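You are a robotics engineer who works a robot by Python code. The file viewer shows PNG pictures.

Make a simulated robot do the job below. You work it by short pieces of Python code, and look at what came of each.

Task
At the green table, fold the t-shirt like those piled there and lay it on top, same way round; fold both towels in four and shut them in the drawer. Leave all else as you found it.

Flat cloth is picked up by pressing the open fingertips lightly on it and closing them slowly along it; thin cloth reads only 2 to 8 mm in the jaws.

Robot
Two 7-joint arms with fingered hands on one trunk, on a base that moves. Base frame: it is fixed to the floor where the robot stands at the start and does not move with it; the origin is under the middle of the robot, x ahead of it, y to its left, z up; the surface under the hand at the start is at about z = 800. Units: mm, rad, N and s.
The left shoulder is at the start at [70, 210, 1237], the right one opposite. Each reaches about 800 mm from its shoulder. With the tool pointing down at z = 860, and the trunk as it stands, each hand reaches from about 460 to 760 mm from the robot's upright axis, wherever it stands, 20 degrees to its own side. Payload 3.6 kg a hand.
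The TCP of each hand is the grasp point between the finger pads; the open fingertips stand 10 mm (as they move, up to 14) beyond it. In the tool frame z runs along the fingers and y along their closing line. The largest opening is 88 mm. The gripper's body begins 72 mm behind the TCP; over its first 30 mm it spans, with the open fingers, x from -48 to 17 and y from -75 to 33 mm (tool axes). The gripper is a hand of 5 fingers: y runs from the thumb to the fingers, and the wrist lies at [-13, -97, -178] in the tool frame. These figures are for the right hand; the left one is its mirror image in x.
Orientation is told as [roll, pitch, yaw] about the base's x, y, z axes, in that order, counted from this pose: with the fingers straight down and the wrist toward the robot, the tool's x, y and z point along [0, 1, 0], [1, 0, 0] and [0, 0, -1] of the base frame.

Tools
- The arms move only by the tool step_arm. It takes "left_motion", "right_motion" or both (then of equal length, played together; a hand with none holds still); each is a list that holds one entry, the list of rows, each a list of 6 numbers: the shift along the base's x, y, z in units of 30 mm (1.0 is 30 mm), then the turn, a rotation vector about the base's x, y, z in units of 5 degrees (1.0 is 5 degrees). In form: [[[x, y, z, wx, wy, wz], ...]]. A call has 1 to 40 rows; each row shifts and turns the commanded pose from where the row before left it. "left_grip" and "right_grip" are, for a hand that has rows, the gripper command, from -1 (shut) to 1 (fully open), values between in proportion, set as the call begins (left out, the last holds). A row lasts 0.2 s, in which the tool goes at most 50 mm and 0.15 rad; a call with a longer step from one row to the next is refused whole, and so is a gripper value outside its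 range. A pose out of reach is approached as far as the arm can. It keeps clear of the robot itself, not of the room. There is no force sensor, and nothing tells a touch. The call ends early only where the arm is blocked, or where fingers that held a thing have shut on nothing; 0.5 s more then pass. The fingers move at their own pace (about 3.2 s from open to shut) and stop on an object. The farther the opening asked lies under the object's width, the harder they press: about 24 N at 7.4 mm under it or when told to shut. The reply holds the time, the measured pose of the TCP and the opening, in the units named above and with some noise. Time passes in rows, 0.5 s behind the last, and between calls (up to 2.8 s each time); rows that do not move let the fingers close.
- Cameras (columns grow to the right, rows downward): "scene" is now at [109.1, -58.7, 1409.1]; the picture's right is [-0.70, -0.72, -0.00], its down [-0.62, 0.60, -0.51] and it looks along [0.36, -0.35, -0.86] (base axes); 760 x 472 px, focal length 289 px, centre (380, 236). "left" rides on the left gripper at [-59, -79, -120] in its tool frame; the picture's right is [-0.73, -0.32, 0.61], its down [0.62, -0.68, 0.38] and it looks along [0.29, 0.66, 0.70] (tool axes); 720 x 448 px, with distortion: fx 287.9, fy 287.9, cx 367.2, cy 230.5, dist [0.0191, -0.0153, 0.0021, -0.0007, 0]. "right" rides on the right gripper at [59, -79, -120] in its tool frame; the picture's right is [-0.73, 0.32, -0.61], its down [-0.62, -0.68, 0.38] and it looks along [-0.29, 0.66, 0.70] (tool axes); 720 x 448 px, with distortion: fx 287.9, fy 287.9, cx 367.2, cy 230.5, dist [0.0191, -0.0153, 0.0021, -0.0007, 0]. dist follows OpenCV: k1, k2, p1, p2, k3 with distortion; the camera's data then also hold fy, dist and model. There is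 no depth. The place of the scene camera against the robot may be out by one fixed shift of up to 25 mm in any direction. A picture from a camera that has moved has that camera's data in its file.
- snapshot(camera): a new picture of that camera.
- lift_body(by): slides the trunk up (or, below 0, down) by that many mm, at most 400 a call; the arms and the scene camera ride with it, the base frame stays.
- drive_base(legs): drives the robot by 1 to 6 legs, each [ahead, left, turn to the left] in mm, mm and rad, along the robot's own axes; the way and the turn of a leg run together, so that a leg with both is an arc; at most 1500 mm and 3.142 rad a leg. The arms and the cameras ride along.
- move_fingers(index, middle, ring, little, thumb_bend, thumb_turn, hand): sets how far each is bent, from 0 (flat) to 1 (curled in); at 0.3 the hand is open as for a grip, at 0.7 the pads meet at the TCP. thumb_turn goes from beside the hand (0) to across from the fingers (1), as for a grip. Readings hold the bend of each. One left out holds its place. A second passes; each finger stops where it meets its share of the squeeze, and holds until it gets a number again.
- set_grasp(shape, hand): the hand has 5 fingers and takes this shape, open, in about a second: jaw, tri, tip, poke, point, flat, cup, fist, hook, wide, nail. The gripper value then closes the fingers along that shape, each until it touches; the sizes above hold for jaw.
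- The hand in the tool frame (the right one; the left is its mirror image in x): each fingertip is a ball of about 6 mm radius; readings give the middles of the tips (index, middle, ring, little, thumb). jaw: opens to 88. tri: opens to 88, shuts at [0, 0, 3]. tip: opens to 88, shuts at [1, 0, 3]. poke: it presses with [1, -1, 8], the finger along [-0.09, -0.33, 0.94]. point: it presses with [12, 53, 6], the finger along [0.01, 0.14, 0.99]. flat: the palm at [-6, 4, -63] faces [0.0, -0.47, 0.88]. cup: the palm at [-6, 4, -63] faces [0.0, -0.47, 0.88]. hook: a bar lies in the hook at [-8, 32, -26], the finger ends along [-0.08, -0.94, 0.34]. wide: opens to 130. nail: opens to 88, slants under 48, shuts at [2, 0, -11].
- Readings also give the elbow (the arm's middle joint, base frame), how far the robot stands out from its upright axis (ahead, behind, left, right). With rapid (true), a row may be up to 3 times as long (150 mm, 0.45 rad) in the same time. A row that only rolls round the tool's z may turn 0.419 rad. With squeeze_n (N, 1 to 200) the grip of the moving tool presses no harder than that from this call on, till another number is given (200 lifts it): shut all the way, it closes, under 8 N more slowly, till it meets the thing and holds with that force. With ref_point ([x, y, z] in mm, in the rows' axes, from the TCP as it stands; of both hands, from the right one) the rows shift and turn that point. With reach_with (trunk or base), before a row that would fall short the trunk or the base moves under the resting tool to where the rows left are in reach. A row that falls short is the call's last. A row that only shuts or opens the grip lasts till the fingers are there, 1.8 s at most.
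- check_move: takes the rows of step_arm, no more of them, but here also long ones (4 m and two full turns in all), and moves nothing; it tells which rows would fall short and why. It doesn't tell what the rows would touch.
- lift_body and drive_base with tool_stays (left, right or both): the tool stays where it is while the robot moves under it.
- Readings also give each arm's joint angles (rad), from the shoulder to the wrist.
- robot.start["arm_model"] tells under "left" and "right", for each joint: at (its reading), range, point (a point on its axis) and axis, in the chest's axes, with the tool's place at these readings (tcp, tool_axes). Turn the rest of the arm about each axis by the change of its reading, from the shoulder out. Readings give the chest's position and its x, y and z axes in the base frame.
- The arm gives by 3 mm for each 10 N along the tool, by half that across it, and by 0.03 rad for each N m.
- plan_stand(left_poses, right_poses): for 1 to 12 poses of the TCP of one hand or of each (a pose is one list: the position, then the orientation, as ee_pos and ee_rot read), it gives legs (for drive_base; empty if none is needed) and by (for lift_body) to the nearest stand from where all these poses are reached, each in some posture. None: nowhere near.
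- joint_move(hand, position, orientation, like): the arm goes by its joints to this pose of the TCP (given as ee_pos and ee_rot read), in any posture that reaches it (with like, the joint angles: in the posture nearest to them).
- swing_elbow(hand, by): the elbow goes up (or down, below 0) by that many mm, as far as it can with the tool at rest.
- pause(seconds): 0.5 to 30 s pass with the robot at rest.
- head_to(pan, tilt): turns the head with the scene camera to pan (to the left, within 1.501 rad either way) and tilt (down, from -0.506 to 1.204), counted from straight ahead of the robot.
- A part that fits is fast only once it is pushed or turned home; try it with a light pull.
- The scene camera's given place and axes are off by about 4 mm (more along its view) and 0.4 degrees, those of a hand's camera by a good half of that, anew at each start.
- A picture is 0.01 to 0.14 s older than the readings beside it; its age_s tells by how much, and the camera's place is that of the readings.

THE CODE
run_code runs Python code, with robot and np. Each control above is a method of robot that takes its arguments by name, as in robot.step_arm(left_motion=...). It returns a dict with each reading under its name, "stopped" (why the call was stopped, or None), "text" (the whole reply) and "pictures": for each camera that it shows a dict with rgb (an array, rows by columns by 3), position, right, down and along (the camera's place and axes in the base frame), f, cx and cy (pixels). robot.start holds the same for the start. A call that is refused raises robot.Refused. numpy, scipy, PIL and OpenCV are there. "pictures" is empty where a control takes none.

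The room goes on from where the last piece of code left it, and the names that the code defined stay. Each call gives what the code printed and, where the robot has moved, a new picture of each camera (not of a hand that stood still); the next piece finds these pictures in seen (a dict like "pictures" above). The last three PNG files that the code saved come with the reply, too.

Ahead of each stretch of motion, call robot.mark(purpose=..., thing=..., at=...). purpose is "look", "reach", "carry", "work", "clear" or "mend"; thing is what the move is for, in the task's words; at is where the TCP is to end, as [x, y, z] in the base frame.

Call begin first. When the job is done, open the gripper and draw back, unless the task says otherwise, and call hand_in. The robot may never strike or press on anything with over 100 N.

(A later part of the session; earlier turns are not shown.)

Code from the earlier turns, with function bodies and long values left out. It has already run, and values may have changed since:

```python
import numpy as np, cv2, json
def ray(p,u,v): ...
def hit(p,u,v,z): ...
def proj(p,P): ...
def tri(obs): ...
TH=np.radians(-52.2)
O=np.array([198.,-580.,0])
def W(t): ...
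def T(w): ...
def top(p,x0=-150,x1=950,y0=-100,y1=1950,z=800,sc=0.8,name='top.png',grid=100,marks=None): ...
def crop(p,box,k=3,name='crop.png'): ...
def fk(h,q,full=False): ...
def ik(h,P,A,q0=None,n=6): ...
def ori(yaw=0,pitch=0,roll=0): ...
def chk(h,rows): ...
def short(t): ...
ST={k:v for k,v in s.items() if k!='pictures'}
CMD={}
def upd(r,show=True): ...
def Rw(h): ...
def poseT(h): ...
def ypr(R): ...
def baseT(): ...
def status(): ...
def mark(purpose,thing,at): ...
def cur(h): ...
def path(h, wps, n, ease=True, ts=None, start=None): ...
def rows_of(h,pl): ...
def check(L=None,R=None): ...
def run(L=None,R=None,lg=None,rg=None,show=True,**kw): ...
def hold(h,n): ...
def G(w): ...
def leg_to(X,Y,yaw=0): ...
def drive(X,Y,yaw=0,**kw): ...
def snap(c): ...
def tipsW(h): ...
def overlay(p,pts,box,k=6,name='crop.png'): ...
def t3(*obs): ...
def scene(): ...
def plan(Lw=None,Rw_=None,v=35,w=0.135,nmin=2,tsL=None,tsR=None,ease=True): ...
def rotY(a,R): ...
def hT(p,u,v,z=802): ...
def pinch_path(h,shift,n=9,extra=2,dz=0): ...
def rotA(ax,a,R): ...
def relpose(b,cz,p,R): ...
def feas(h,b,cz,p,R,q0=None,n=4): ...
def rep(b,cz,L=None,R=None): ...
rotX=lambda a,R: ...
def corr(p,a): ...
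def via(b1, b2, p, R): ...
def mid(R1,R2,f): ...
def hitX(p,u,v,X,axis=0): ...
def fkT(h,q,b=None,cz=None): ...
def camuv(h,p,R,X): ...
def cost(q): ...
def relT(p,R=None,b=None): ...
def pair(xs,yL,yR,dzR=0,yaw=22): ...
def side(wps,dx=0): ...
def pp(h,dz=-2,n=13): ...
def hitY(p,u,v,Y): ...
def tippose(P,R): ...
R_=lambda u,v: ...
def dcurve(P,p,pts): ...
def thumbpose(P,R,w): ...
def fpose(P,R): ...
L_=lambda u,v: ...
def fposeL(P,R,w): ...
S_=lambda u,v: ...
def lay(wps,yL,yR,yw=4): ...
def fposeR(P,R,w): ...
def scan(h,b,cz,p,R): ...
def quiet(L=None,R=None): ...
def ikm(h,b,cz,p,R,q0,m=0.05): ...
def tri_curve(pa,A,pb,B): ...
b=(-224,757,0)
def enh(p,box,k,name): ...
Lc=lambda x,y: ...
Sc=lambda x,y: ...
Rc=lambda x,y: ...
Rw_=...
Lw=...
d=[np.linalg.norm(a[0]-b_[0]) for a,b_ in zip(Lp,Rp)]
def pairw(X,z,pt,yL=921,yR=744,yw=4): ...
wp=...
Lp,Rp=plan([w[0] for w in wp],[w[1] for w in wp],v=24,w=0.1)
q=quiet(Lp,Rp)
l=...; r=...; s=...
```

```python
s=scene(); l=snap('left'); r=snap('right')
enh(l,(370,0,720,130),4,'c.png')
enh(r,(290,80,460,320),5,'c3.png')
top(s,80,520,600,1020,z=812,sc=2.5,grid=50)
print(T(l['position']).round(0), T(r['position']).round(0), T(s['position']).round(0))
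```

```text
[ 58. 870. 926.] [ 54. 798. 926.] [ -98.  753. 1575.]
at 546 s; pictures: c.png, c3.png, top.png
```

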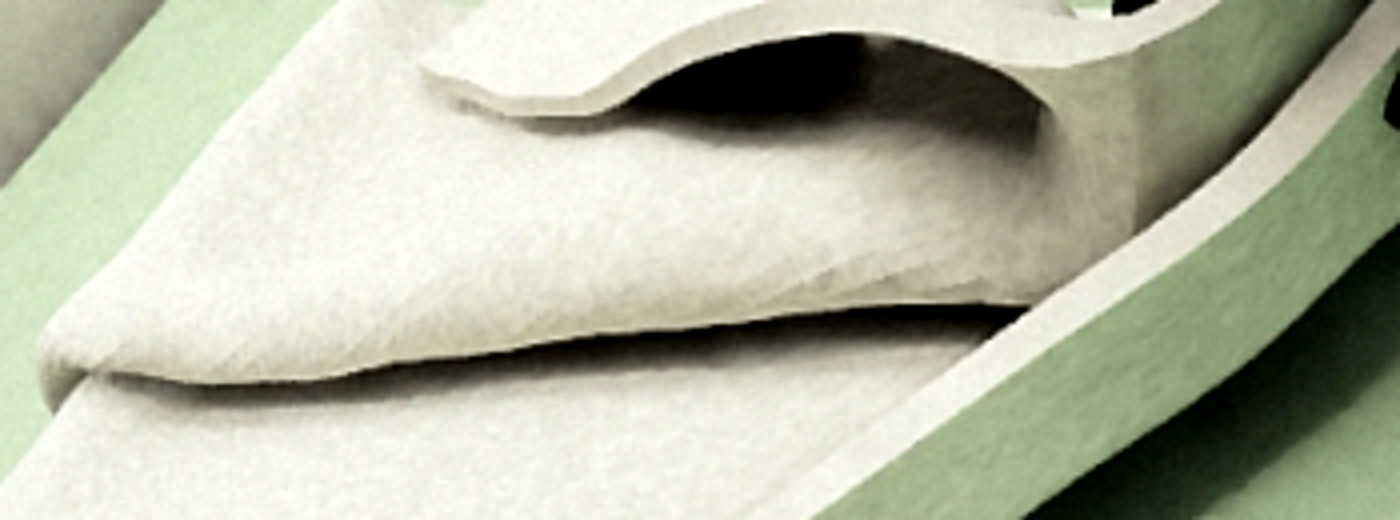

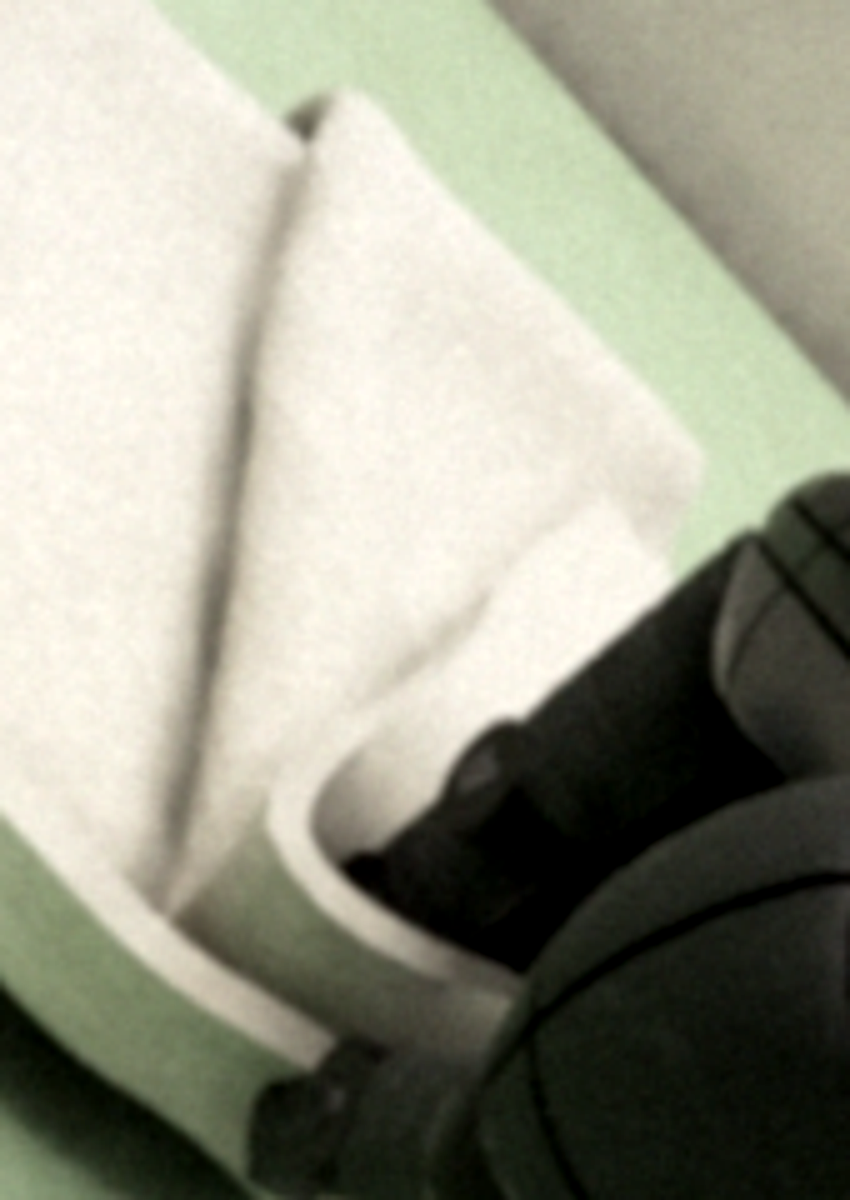

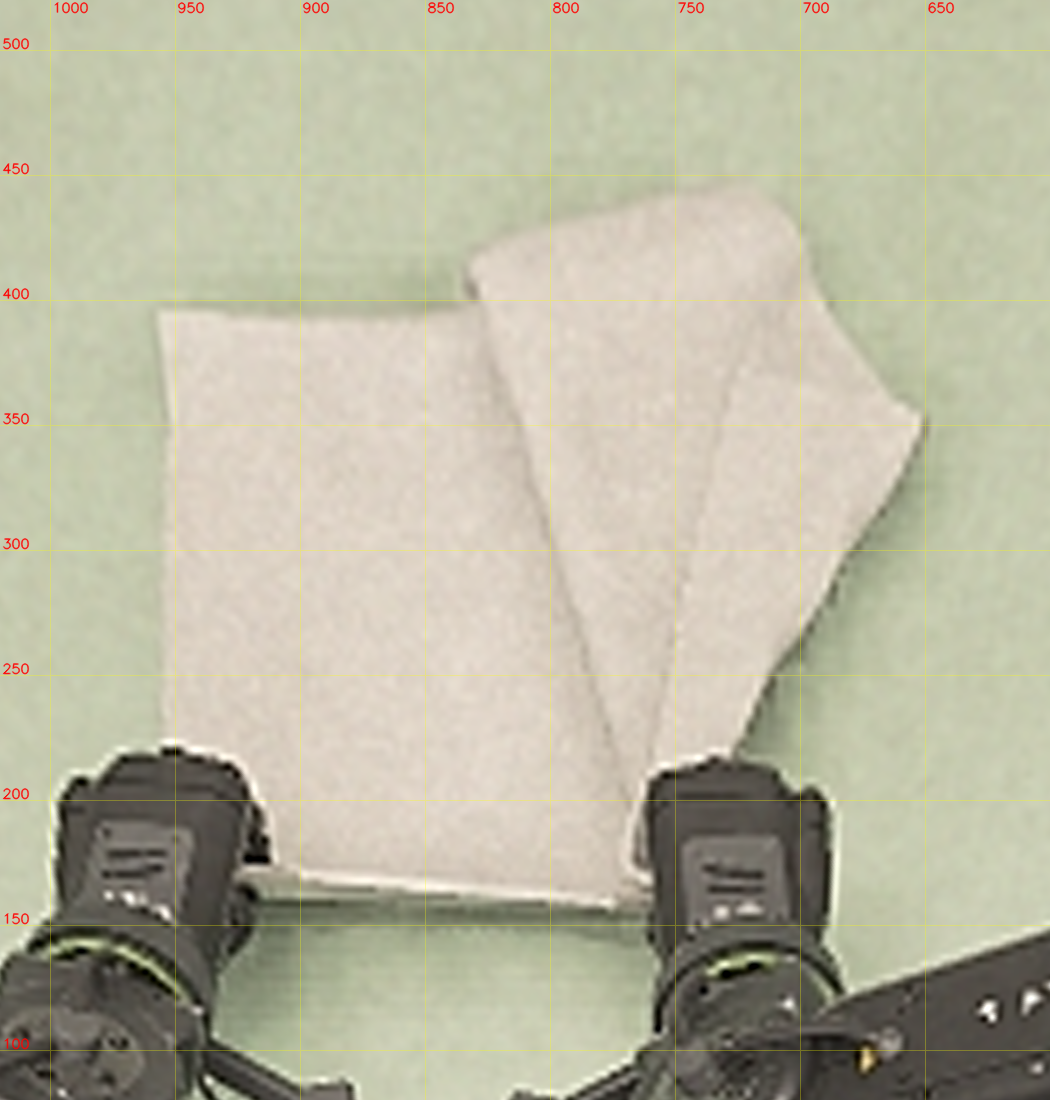

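```python
Lc=lambda x,y:(370+x/4,y/4); Rc=lambda x,y:(290+x/5,80+y/5)
sp=lambda X,Y:proj(s,W(np.array([X,Y,812.])))
print("A'",t3((l,*Lc(420,68)),(s,*sp(372,724)),(r,*Rc(600,492))))
Bs=[sp(*p) for p in [(372,724),(350,733),(300,742),(250,751),(200,762),(175,769)]]
Al=[Lc(*p) for p in [(460,95),(520,114),(600,110),(660,75),(740,42),(840,30),(930,42),(1010,64)]]
_=tri_curve(l,Al,s,Bs)
print('ridge')
Bs=[sp(*p) for p in [(410,832),(350,815),(300,801),(250,787),(200,772)]]
Al=[Lc(*p) for p in [(100,365),(250,378),(450,355),(650,328),(850,303)]]
_=tri_curve(l,Al,s,Bs)
print('shadow line under edge', [hitY(l,*Lc(*p),Y).round(0) for p,Y in [((520,128),735),((640,128),742),((760,140),748),((900,128),752),((1020,155),760)]])
qL=np.array(ST['left_joint angles']); qR=np.array(ST['right_joint angles'])
for cz in (1300,1240,1180):
    out=[]
    for o in [(-80,-38,30),(-90,-38,30),(-80,-38,15),(-70,-38,30),(-80,-45,35)]:
        e,q=ikm('left',b,cz,np.array([335,722,840.]),ori(*o),qL)
        out.append('%s %.1f'%(o,e))
    print(cz,out,q.round(2), 'R',ikm('right',b,cz,*cur('right'),qR)[0].round(1))
```

```text
[366.1 725.5 822.6] [1.3 1.3 0.7]
A' [366.12633694 725.51035683 822.60645291]
(485.0, 23.75) 0.1 [340. 734. 821.]
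(500.0, 28.5) 0.0 [312. 739. 820.]
(520.0, 27.5) 0.1 [277. 745. 824.]
(535.0, 18.75) 0.1 [253. 749. 832.]
(555.0, 10.5) 0.1 [228. 753. 839.]
(580.0, 7.5) 0.1 [206. 758. 843.]
(602.5, 10.5) 0.1 [190. 761. 843.]
(622.5, 16.0) 0.0 [177. 765. 842.]
ridge
(395.0, 91.25) 0.1 [373. 823. 828.]
(432.5, 94.5) 0.1 [321. 807. 817.]
(482.5, 88.75) 0.1 [264. 791. 817.]
(532.5, 82.0) 0.2 [226. 780. 817.]
(582.5, 75.75) 0.2 [198. 772. 817.]
shadow line under edge [array([322., 735., 813.]), array([274., 742., 818.]), array([239., 748., 820.]), array([209., 752., 824.]), array([184., 760., 828.])]
1300 ['(-80, -38, 30) 0.0', '(-90, -38, 30) 0.0', '(-80, -38, 15) 0.0', '(-70, -38, 30) 0.0', '(-80, -45, 35) 0.0'] [ 0.97  0.19 -2.2   0.88 -1.65 -0.88  2.71] R 0.0
1240 ['(-80, -38, 30) 0.0', '(-90, -38, 30) 0.0', '(-80, -38, 15) 0.0', '(-70, -38, 30) 0.0', '(-80, -45, 35) 0.0'] [ 1.06  0.37 -2.04  1.22 -1.62 -0.72  2.51] R 0.0
1180 ['(-80, -38, 30) 0.0', '(-90, -38, 30) 0.0', '(-80, -38, 15) 0.0', '(-70, -38, 30) 0.0', '(-80, -45, 35) 0.0'] [ 1.07  0.5  -1.85  1.46 -1.56 -0.54  2.34] R 0.0
at 546 s; pictures: none, as the robot has not moved
```

```python
mark('mend','white towel',cur('left')[0])
upd(robot.lift_body(by=-165,tool_stays='both')); CMD.clear()
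RT=ori(-85,-42,15)
pl,Rl=cur('left')
print(pl.round(0))
```

```text
l [165.5 921.8 827.9] [ -4.2 -13.6   0.1] w 0.0 elb [ -55. 1208. 1069.] q [ 0.53  0.98 -1.46  2.22 -0.28 -1.18  1.56]
r [163.9 745.6 828.7] [  3.9 -14.3  -0.1] w 0.0 elb [-60. 444. 962.] q [ 0.31  0.44 -1.25  2.05 -0.41 -1.42  1.25]
base [-2.240e+02  7.569e+02 -1.000e-01] chest z 1234.5 t 549.4
[1057.  286. -603.]
at 549 s; pictures: scene
```

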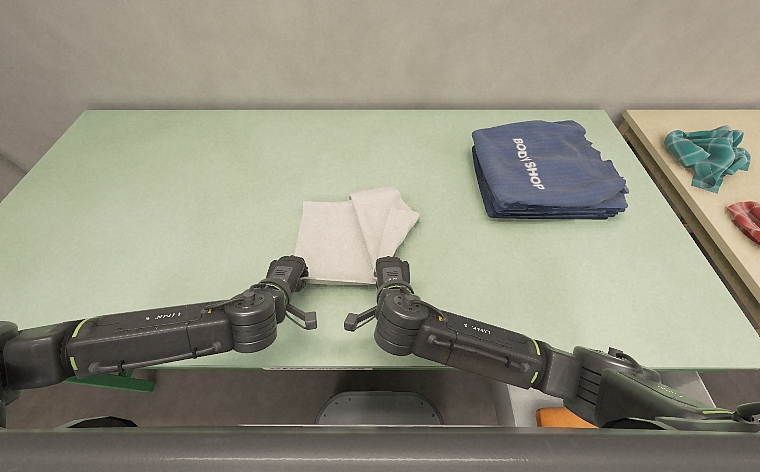

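```python
import types
used=set()
for k,v in list(globals().items()):
    if isinstance(v,types.FunctionType) and k in ('W','T','top','ori','cur','path','rows_of','check','run','plan','hT','hitX','hitY','t3','tipsW','poseT','Rw','ypr','baseT','status','mark','drive','leg_to','thumbpose','fposeL','fposeR','lay','quiet','relpose','via','relT','scene','snap','upd','G','mid','proj','ray','hit','tri'):
        def names(c):
            s_=set(c.co_names)
            for cc in c.co_consts:
                if isinstance(cc,types.CodeType): s_|=names(cc)
            return s_
        used|={n for n in names(v.__code__) if n in globals() and not isinstance(globals()[n],(types.FunctionType,types.ModuleType))}
print(used); print(TH,O)
import dis; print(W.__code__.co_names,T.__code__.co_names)
c_,s_=np.cos(TH),np.sin(TH)
RT=np.array([[c_,-s_,0],[s_,c_,0],[0,0,1.]])
status(); print(cur('left')[0].round(1), ypr(cur('left')[1]))
```

```text
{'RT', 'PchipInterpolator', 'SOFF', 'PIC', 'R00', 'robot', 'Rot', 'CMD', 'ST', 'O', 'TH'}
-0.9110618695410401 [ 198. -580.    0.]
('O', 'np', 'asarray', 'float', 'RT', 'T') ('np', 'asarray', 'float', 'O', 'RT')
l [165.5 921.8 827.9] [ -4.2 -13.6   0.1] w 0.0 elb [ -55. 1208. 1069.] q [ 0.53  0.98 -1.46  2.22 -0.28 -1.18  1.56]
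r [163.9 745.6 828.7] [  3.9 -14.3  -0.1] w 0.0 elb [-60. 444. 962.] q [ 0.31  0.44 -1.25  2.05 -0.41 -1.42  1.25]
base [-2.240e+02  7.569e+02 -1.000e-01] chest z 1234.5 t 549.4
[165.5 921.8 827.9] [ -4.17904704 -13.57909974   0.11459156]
at 549 s; pictures: none, as the robot has not moved
```

```python
RTN=ori(-85,-42,15)
pl,Rl=cur('left')
Lp1,_=plan([(pl+np.array([-12,2,-1.]),Rl)],None,v=5,nmin=11)
wpre=thumbpose(np.array([246,772,833.]),RTN,36)
# second part from the end of the first
Lp2=path('left',[(pl+np.array([-14,2,45.]),mid(Rl,RTN,0.05)),(np.array([225,860,900.]),mid(Rl,RTN,0.6)),wpre],24,ts=[0.22,0.62,1],start=Lp1[-1])
q=quiet(Lp1+Lp2,None); print(q)
if q=='ok':
    mark('clear','white towel',Lp1[-1][0])
    run(Lp1+Lp2[:6],None,lg=G(68),show=False)
    mark('mend','white towel',wpre[0])
    run(Lp2[6:],None,lg=G(36),show=False)
    status(); print(T(tipsW('left')).round(0))
    s=scene(); l=snap('left'); r=snap('right')
    enh(l,(250,150,650,448),3,'c.png')
    top(s,80,520,600,1020,z=812,sc=2.5,grid=50)
```

```text
ok
l [247.3 755.2 850.1] [-84.6 -42.4  14.4] w 35.1 elb [ -12. 1124. 1011.] q [ 0.52  0.61 -1.1   1.5  -0.65  0.48  1.13]
r [163.8 744.7 827.7] [  3.9 -14.2  -0.2] w 0.0 elb [-60. 444. 962.] q [ 0.31  0.44 -1.25  2.05 -0.41 -1.42  1.25]
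base [-2.240e+02  7.569e+02 -1.000e-01] chest z 1234.5 t 558.7
[[245. 734. 863.]
 [259. 739. 865.]
 [271. 743. 870.]
 [280. 752. 881.]
 [247. 771. 832.]]
at 559 s; pictures: scene, left, c.png, top.png
```

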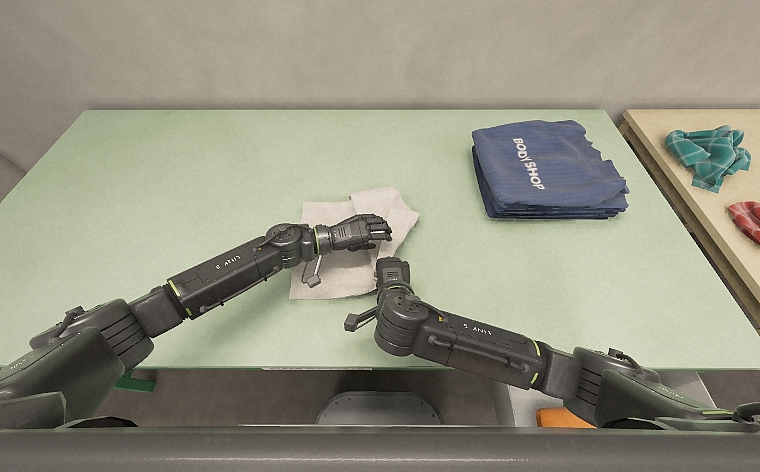

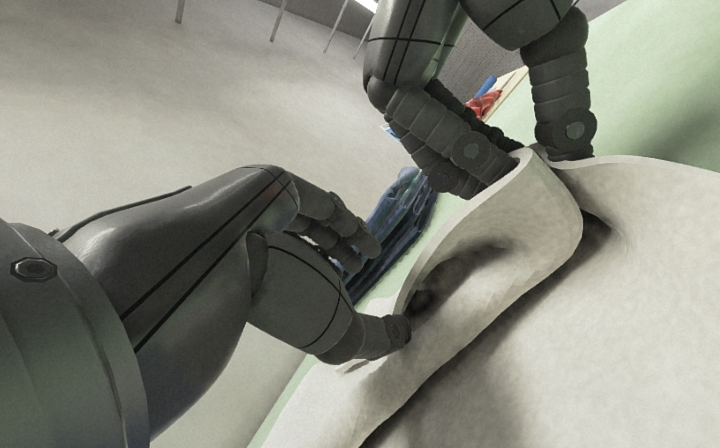

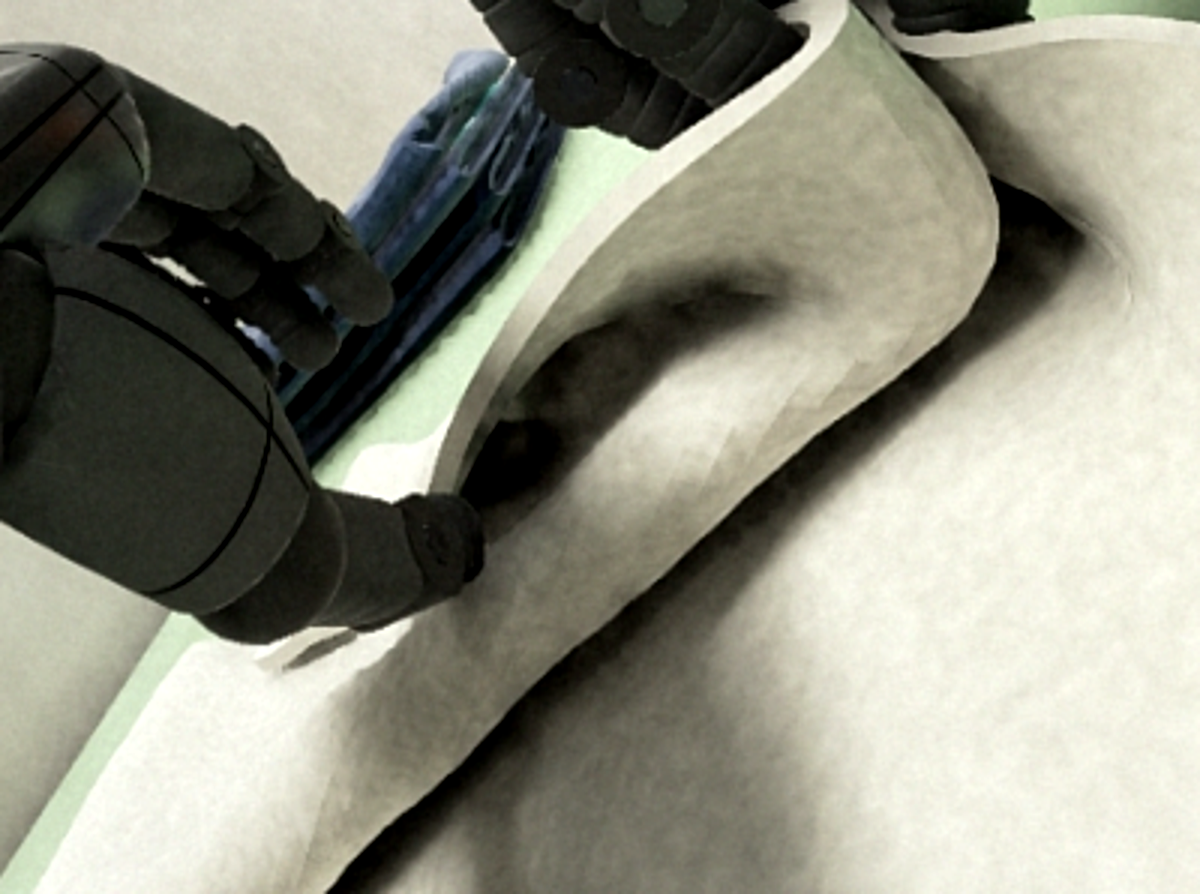

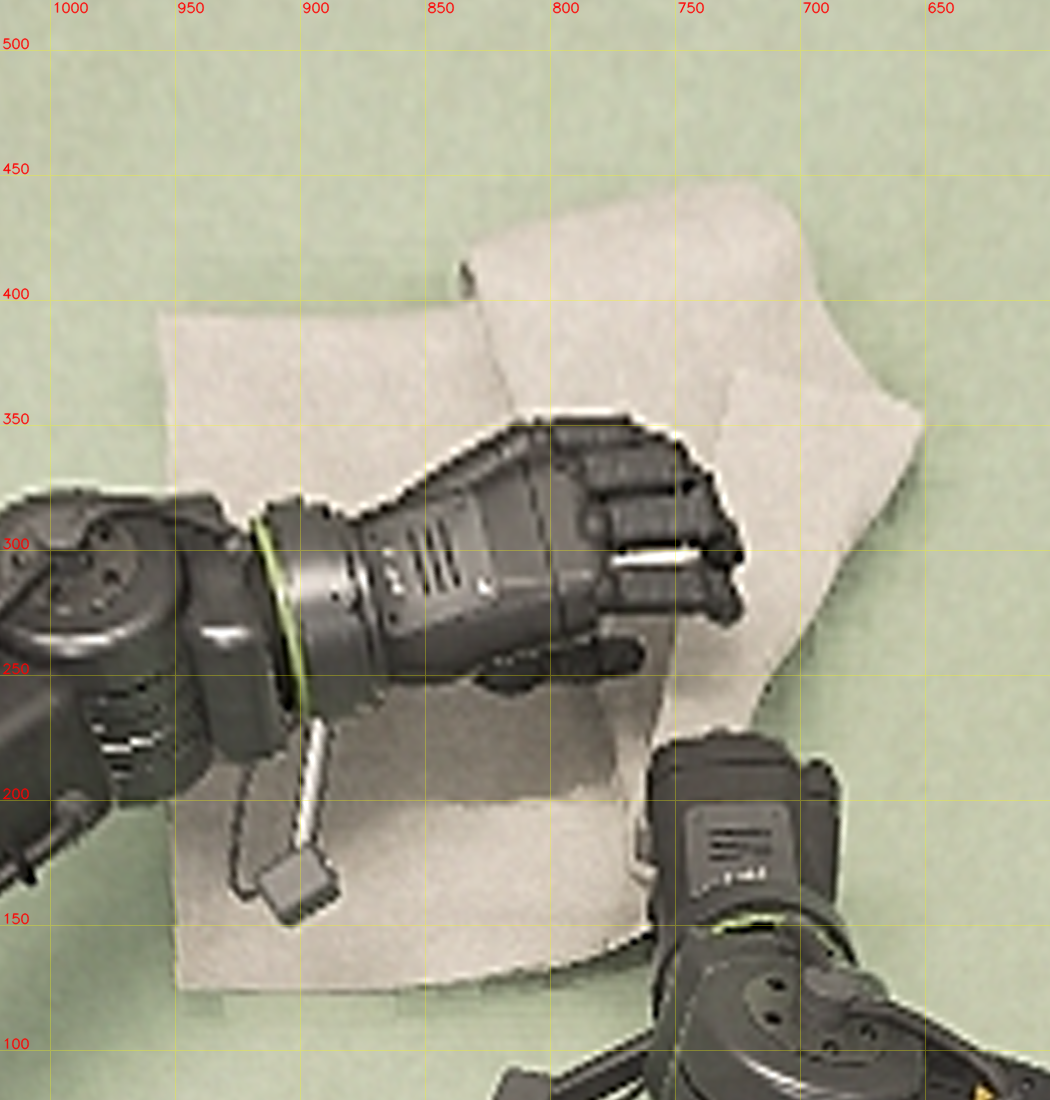

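```python
Lc=lambda x,y:(250+x/3,150+y/3)
def hit_edge(p,u,v,off=0):
    # vertical plane through the edge line (366,725.5)-(206,758)
    o=T(p['position']); q_=hitY(p,u,v,750); d_=q_-o
    n_=np.array([32.5,160.,0]); n_/=np.linalg.norm(n_)
    return o+d_*((np.array([366,727.,0])@n_+off-o@n_)/(d_@n_))
print([hit_edge(l,*Lc(*p)).round(0) for p in [(275,672),(355,630),(455,490),(475,430),(520,355),(590,260),(680,175)]])
print('dark boundary (floor)',[hit_edge(l,*Lc(*p)).round(0) for p in [(290,672),(350,645),(500,545),(600,440),(680,350)]])
print('corner z',hT(l,*Lc(268,665),z=822))
enh(l,(320,270,440,390),9,'c.png')
```

```text
[array([371., 726., 813.]), array([323., 736., 812.]), array([257., 749., 827.]), array([241., 752., 834.]), array([220., 757., 839.]), array([198., 761., 843.]), array([180., 765., 844.])]
dark boundary (floor) [array([364., 727., 811.]), array([331., 734., 810.]), array([262., 748., 813.]), array([224., 756., 820.]), array([201., 761., 825.])]
corner z [347.16623929 741.35214957 822.        ]
at 559 s; pictures: c.png
```

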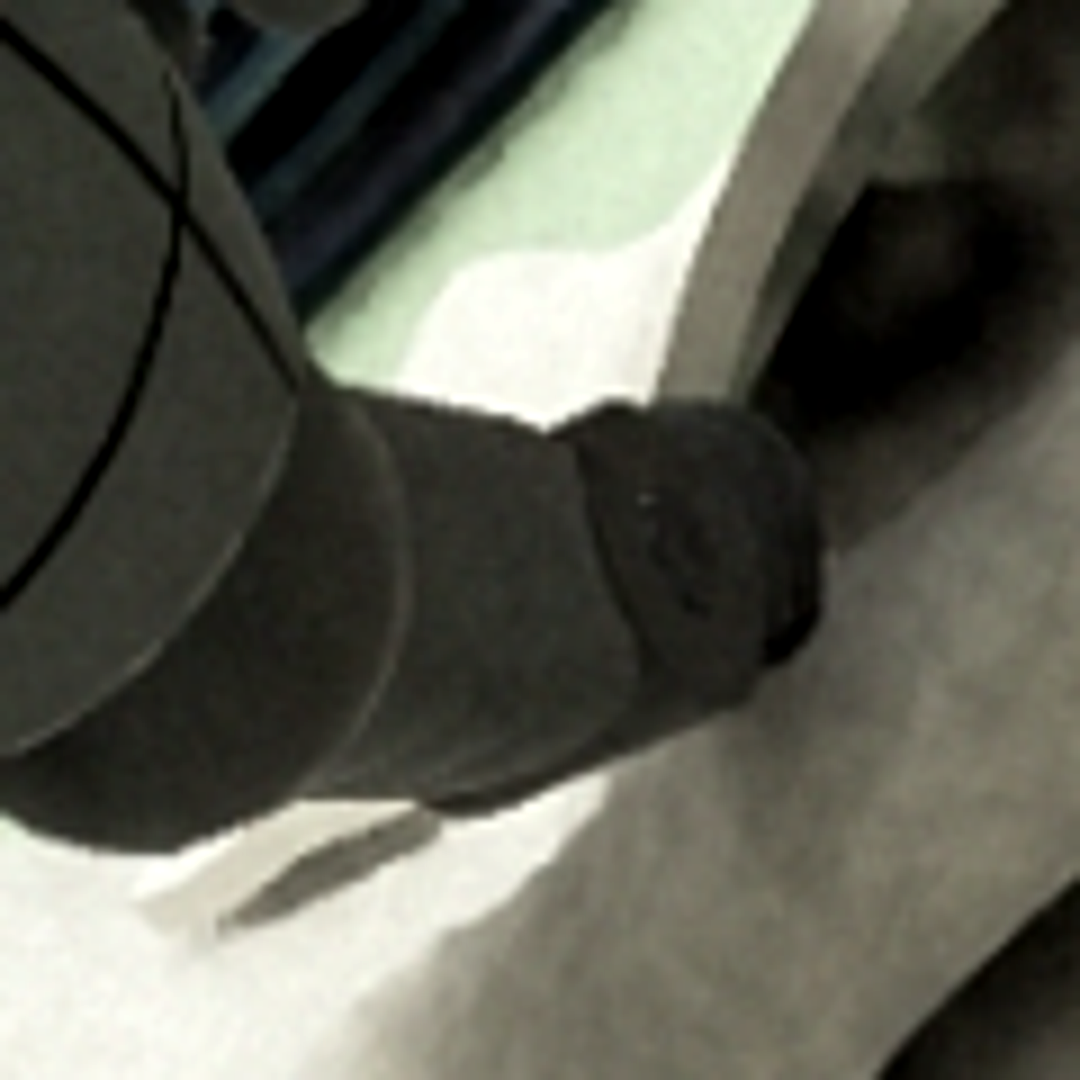

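```python
RTN2=ori(-88,-42,18)
wsl=[thumbpose(np.array(p,float),R_t,36) for p,R_t in [((240,756,827),RTN),((243,733,826),RTN),((285,721,825.5),mid(RTN,RTN2,0.5)),((336,707,825),RTN2)]]
Lp,_=plan(wsl,None,v=9,w=0.08)
q=quiet(Lp,None); print(len(Lp),q)
if q=='ok':
    mark('mend','white towel',wsl[-1][0])
    run(Lp,None,show=False)
    status(); print(T(tipsW('left')).round(0))
    s=scene(); l=snap('left'); r=snap('right')
    enh(l,(280,180,560,448),4,'c.png')
    enh(r,(290,80,460,320),5,'c3.png')
    top(s,80,520,600,1020,z=812,sc=2.5,grid=50)
```

```text
23 ok
l [337.4 690.4 842.2] [-87.6 -42.4  17.7] w 35.1 elb [  53. 1017. 1013.] q [ 0.71  0.24 -1.06  0.95 -0.67  0.66  1.04]
r [163.9 744.3 827.6] [  3.9 -14.2  -0.1] w 0.0 elb [-60. 444. 962.] q [ 0.31  0.44 -1.25  2.05 -0.41 -1.42  1.25]
base [-2.240e+02  7.569e+02 -1.000e-01] chest z 1234.4 t 564.3
[[334. 669. 855.]
 [349. 674. 857.]
 [361. 678. 863.]
 [369. 687. 874.]
 [338. 706. 824.]]
at 564 s; pictures: scene, left, c.png, c3.png, top.png
```

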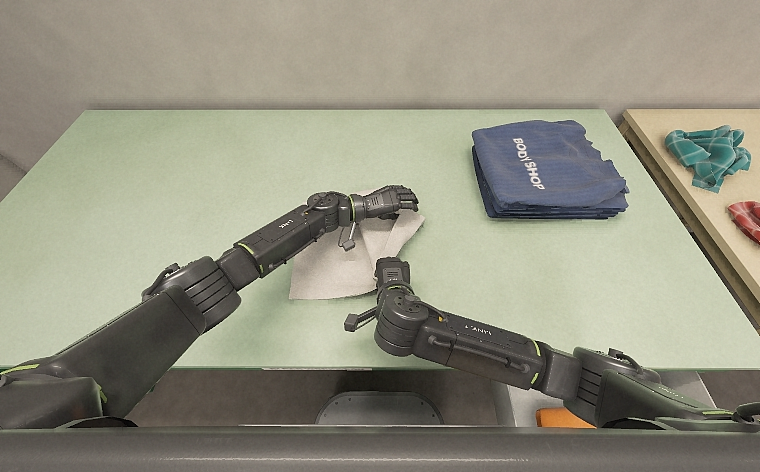

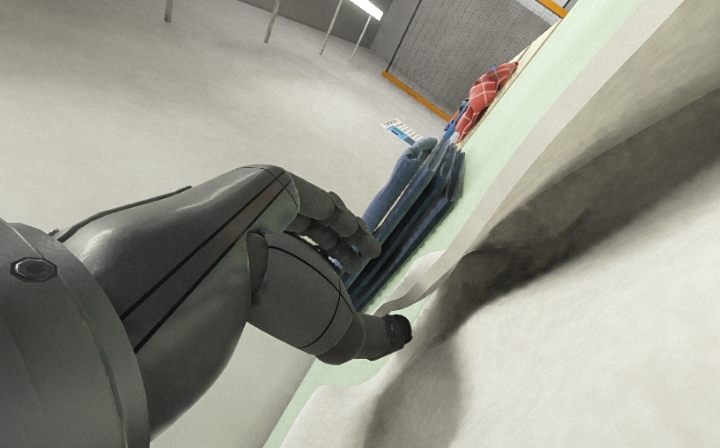

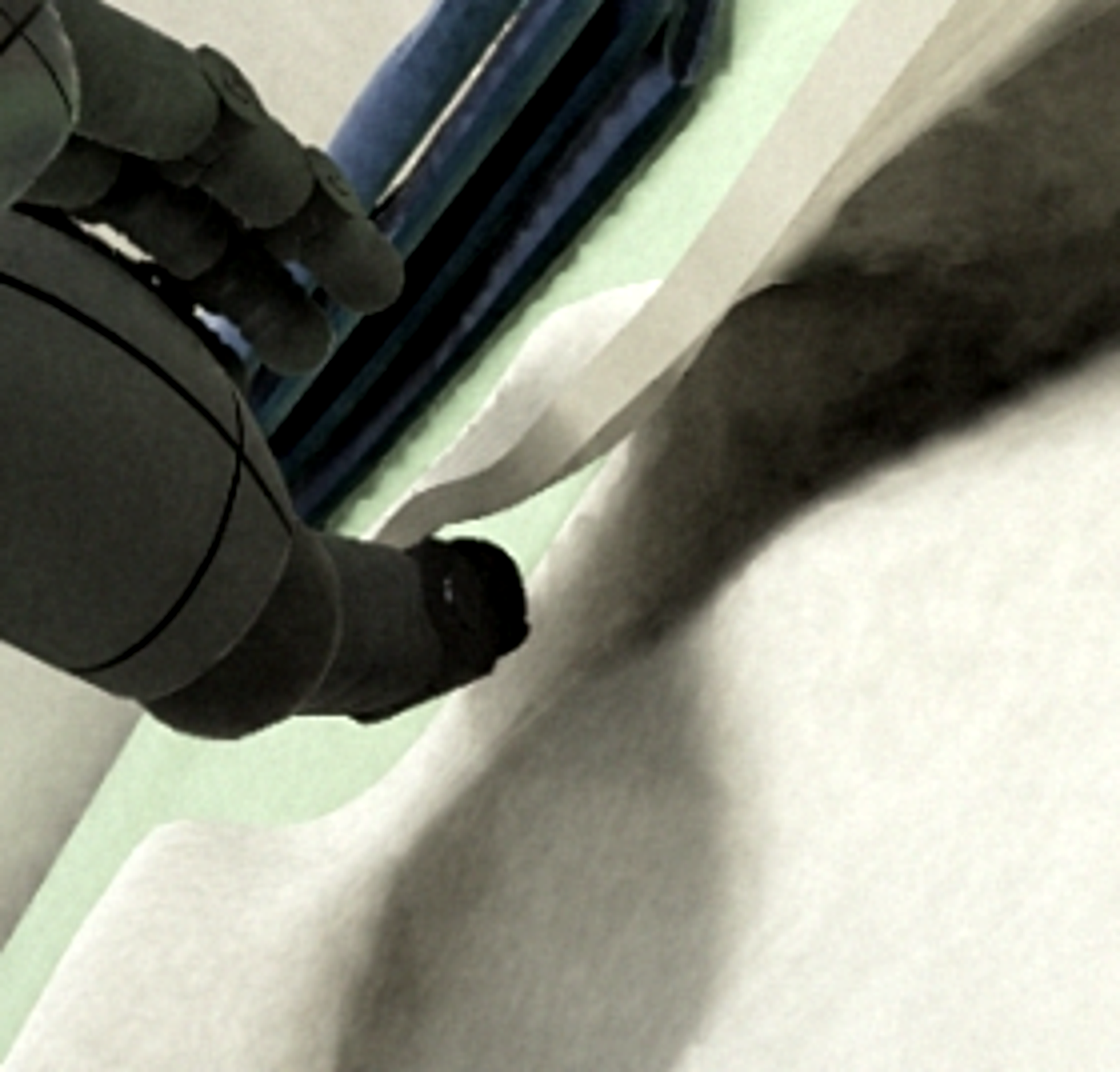

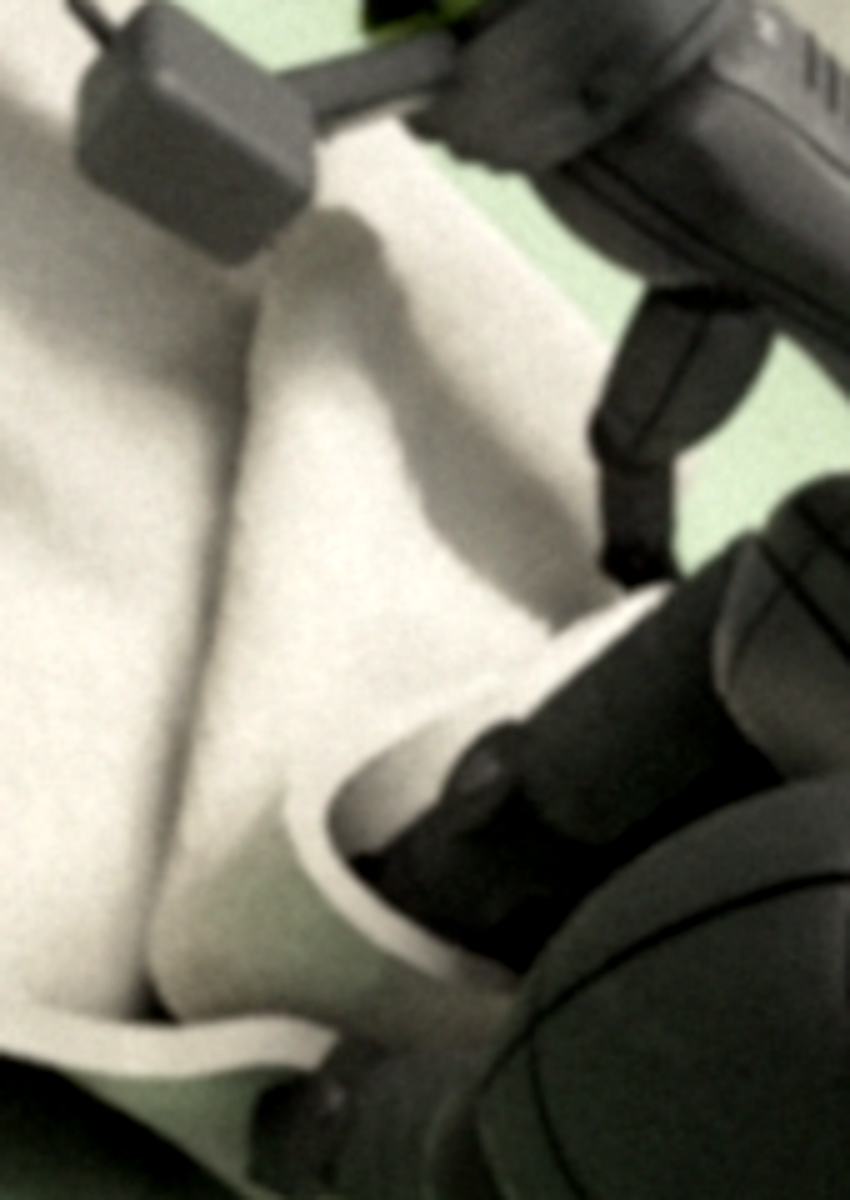

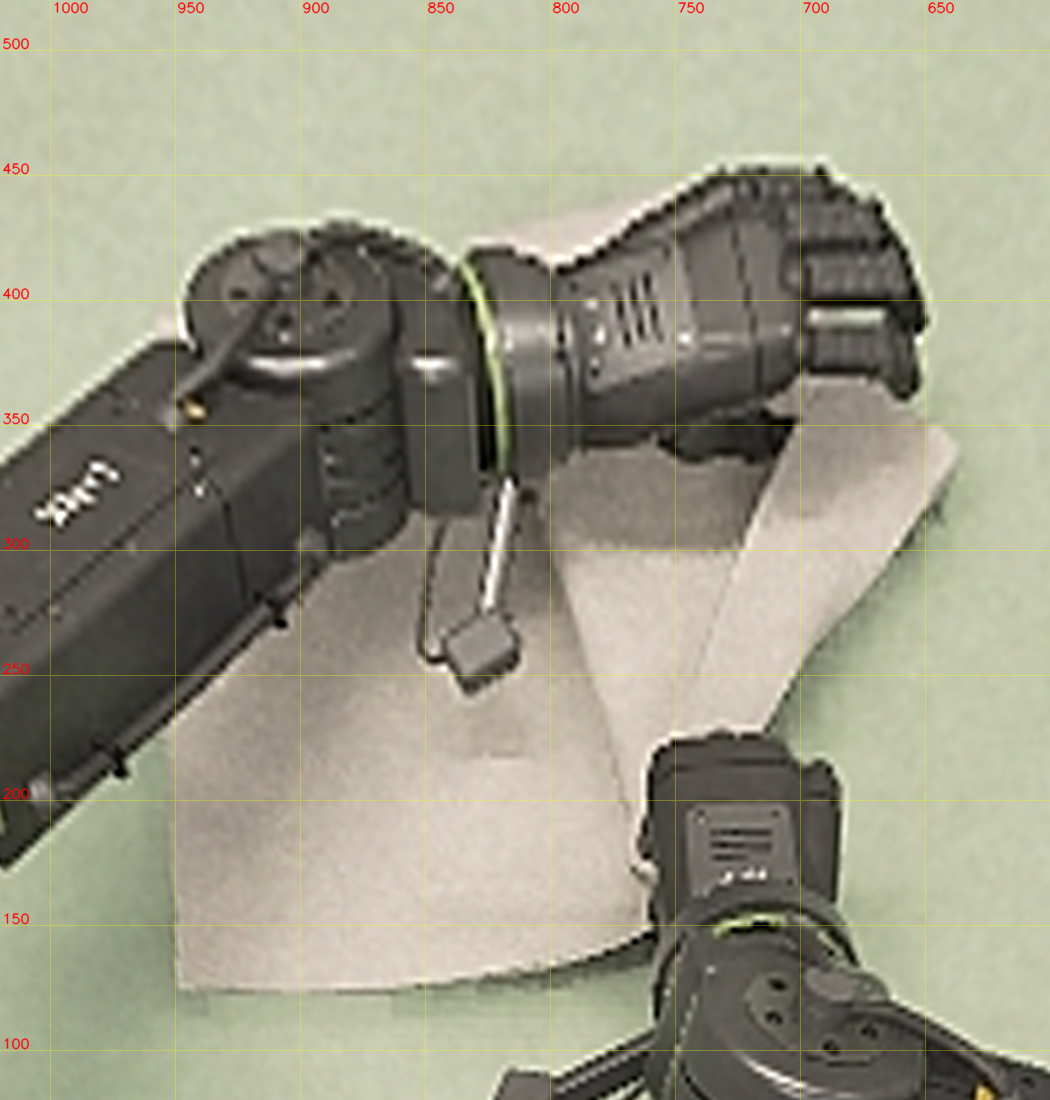

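```python
Lc=lambda x,y:(280+x/4,180+y/4)
enh(s,(370,180,435,260),14,'c2.png')
Bs=[sp(*p) for p in [(385,690),(360,698),(345,703),(320,713),(300,722),(275,733),(250,745)]]
Al=[Lc(*p) for p in [(385,530),(420,497),(480,472),(530,428),(600,355),(660,283),(730,180)]]
_=tri_curve(l,Al,s,Bs)
print(T(l['position']).round(0))
print('floor pts', [hT(l,*Lc(*p),z=z_).round(0) for p in [(560,545),(440,735),(340,815)] for z_ in (805,812)])
```

```text
(376.25, 312.5) 0.0 [344. 700. 834.]
(385.0, 304.25) 0.0 [333. 703. 834.]
(400.0, 298.0) 0.1 [321. 708. 833.]
(412.5, 287.0) 0.0 [308. 713. 833.]
(430.0, 268.75) 0.0 [293. 719. 835.]
(445.0, 250.75) 0.0 [281. 724. 837.]
(462.5, 225.0) 0.0 [269. 729. 840.]
[240. 810. 860.]
floor pts [array([355., 668., 805.]), array([340., 686., 812.]), array([379., 691., 805.]), array([361., 706., 812.]), array([411., 690., 805.]), array([389., 705., 812.])]
at 564 s; pictures: c2.png
```

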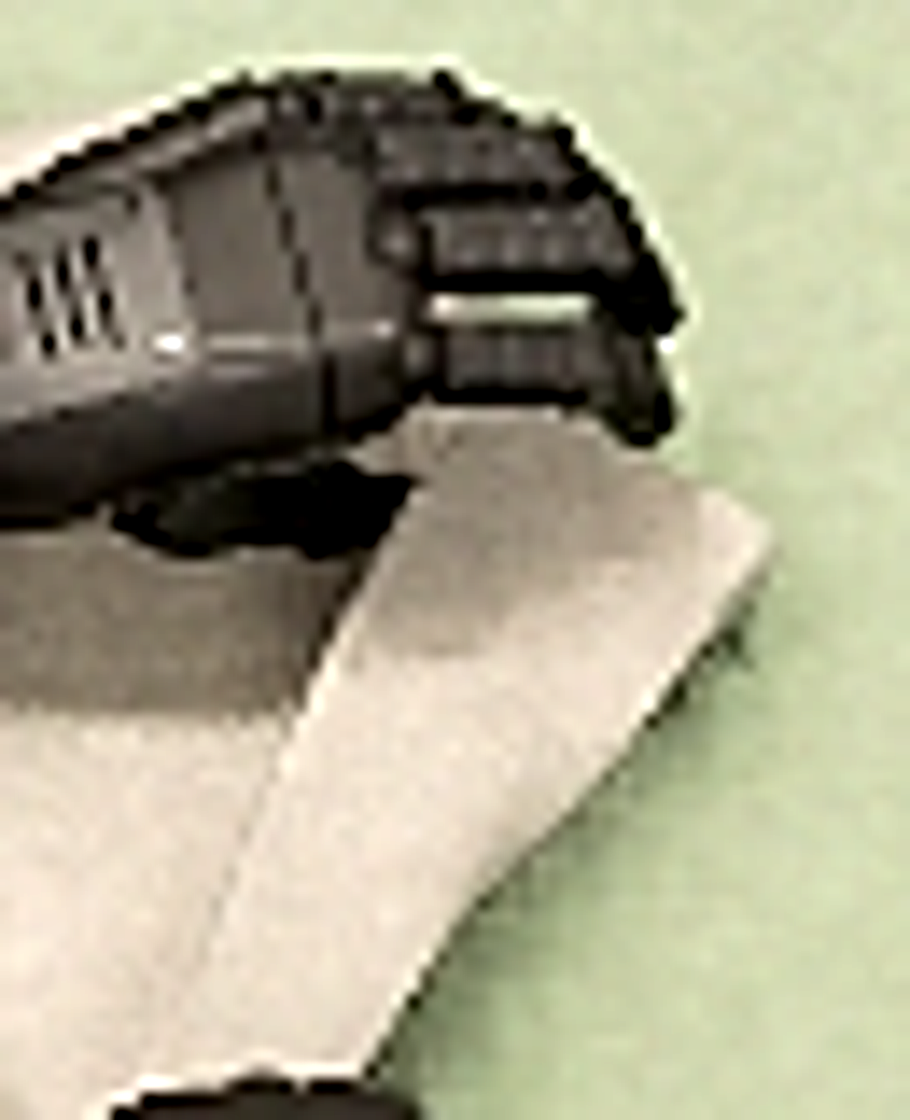

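```python
RA=ori(-92,-25,18); RB=ori(-92,-28,18)
Lp1,_=plan([thumbpose(np.array([334,696,820.]),RA,35)],None,v=5,w=0.07,nmin=5)
wsq=[31,26,20,15,10,6,4,4,4]
Lp2=[thumbpose(np.array([334,696,820.])+np.array([-5,-14,2.])*min(1,(i+1)/5),mid(RA,RB,min(1,(i+1)/6)),w_) for i,w_ in enumerate(wsq)]
q=quiet(Lp1+Lp2,None); print(len(Lp1),q)
if q=='ok':
    mark('mend','white towel',Lp2[-1][0])
    run(Lp1,None,show=False)
    l=snap('left'); enh(l,(280,180,560,448),3,'c2.png')
    run(Lp2,None,lg=-1,show=False)
    status(); print(T(tipsW('left')).round(0))
    s=scene(); l=snap('left'); r=snap('right')
    enh(l,(280,180,560,448),4,'c.png')
    top(s,80,520,600,1020,z=812,sc=2.5,grid=50)
```

```text
6 ok
l [329.3 676.1 827.5] [-91.7 -28.3  17.6] w 0.0 elb [  80. 1017. 1044.] q [ 0.87  0.25 -1.34  1.01 -0.83  0.53  1.31]
r [163.8 744.3 827.6] [  3.9 -14.2  -0.1] w 0.0 elb [-60. 444. 962.] q [ 0.31  0.44 -1.25  2.05 -0.41 -1.42  1.25]
base [-2.240e+02  7.569e+02 -1.000e-01] chest z 1234.4 t 568.1
[[324. 668. 825.]
 [340. 673. 827.]
 [351. 680. 833.]
 [361. 684. 845.]
 [331. 679. 822.]]
at 568 s; pictures: scene, left, c2.png, c.png, top.png
```

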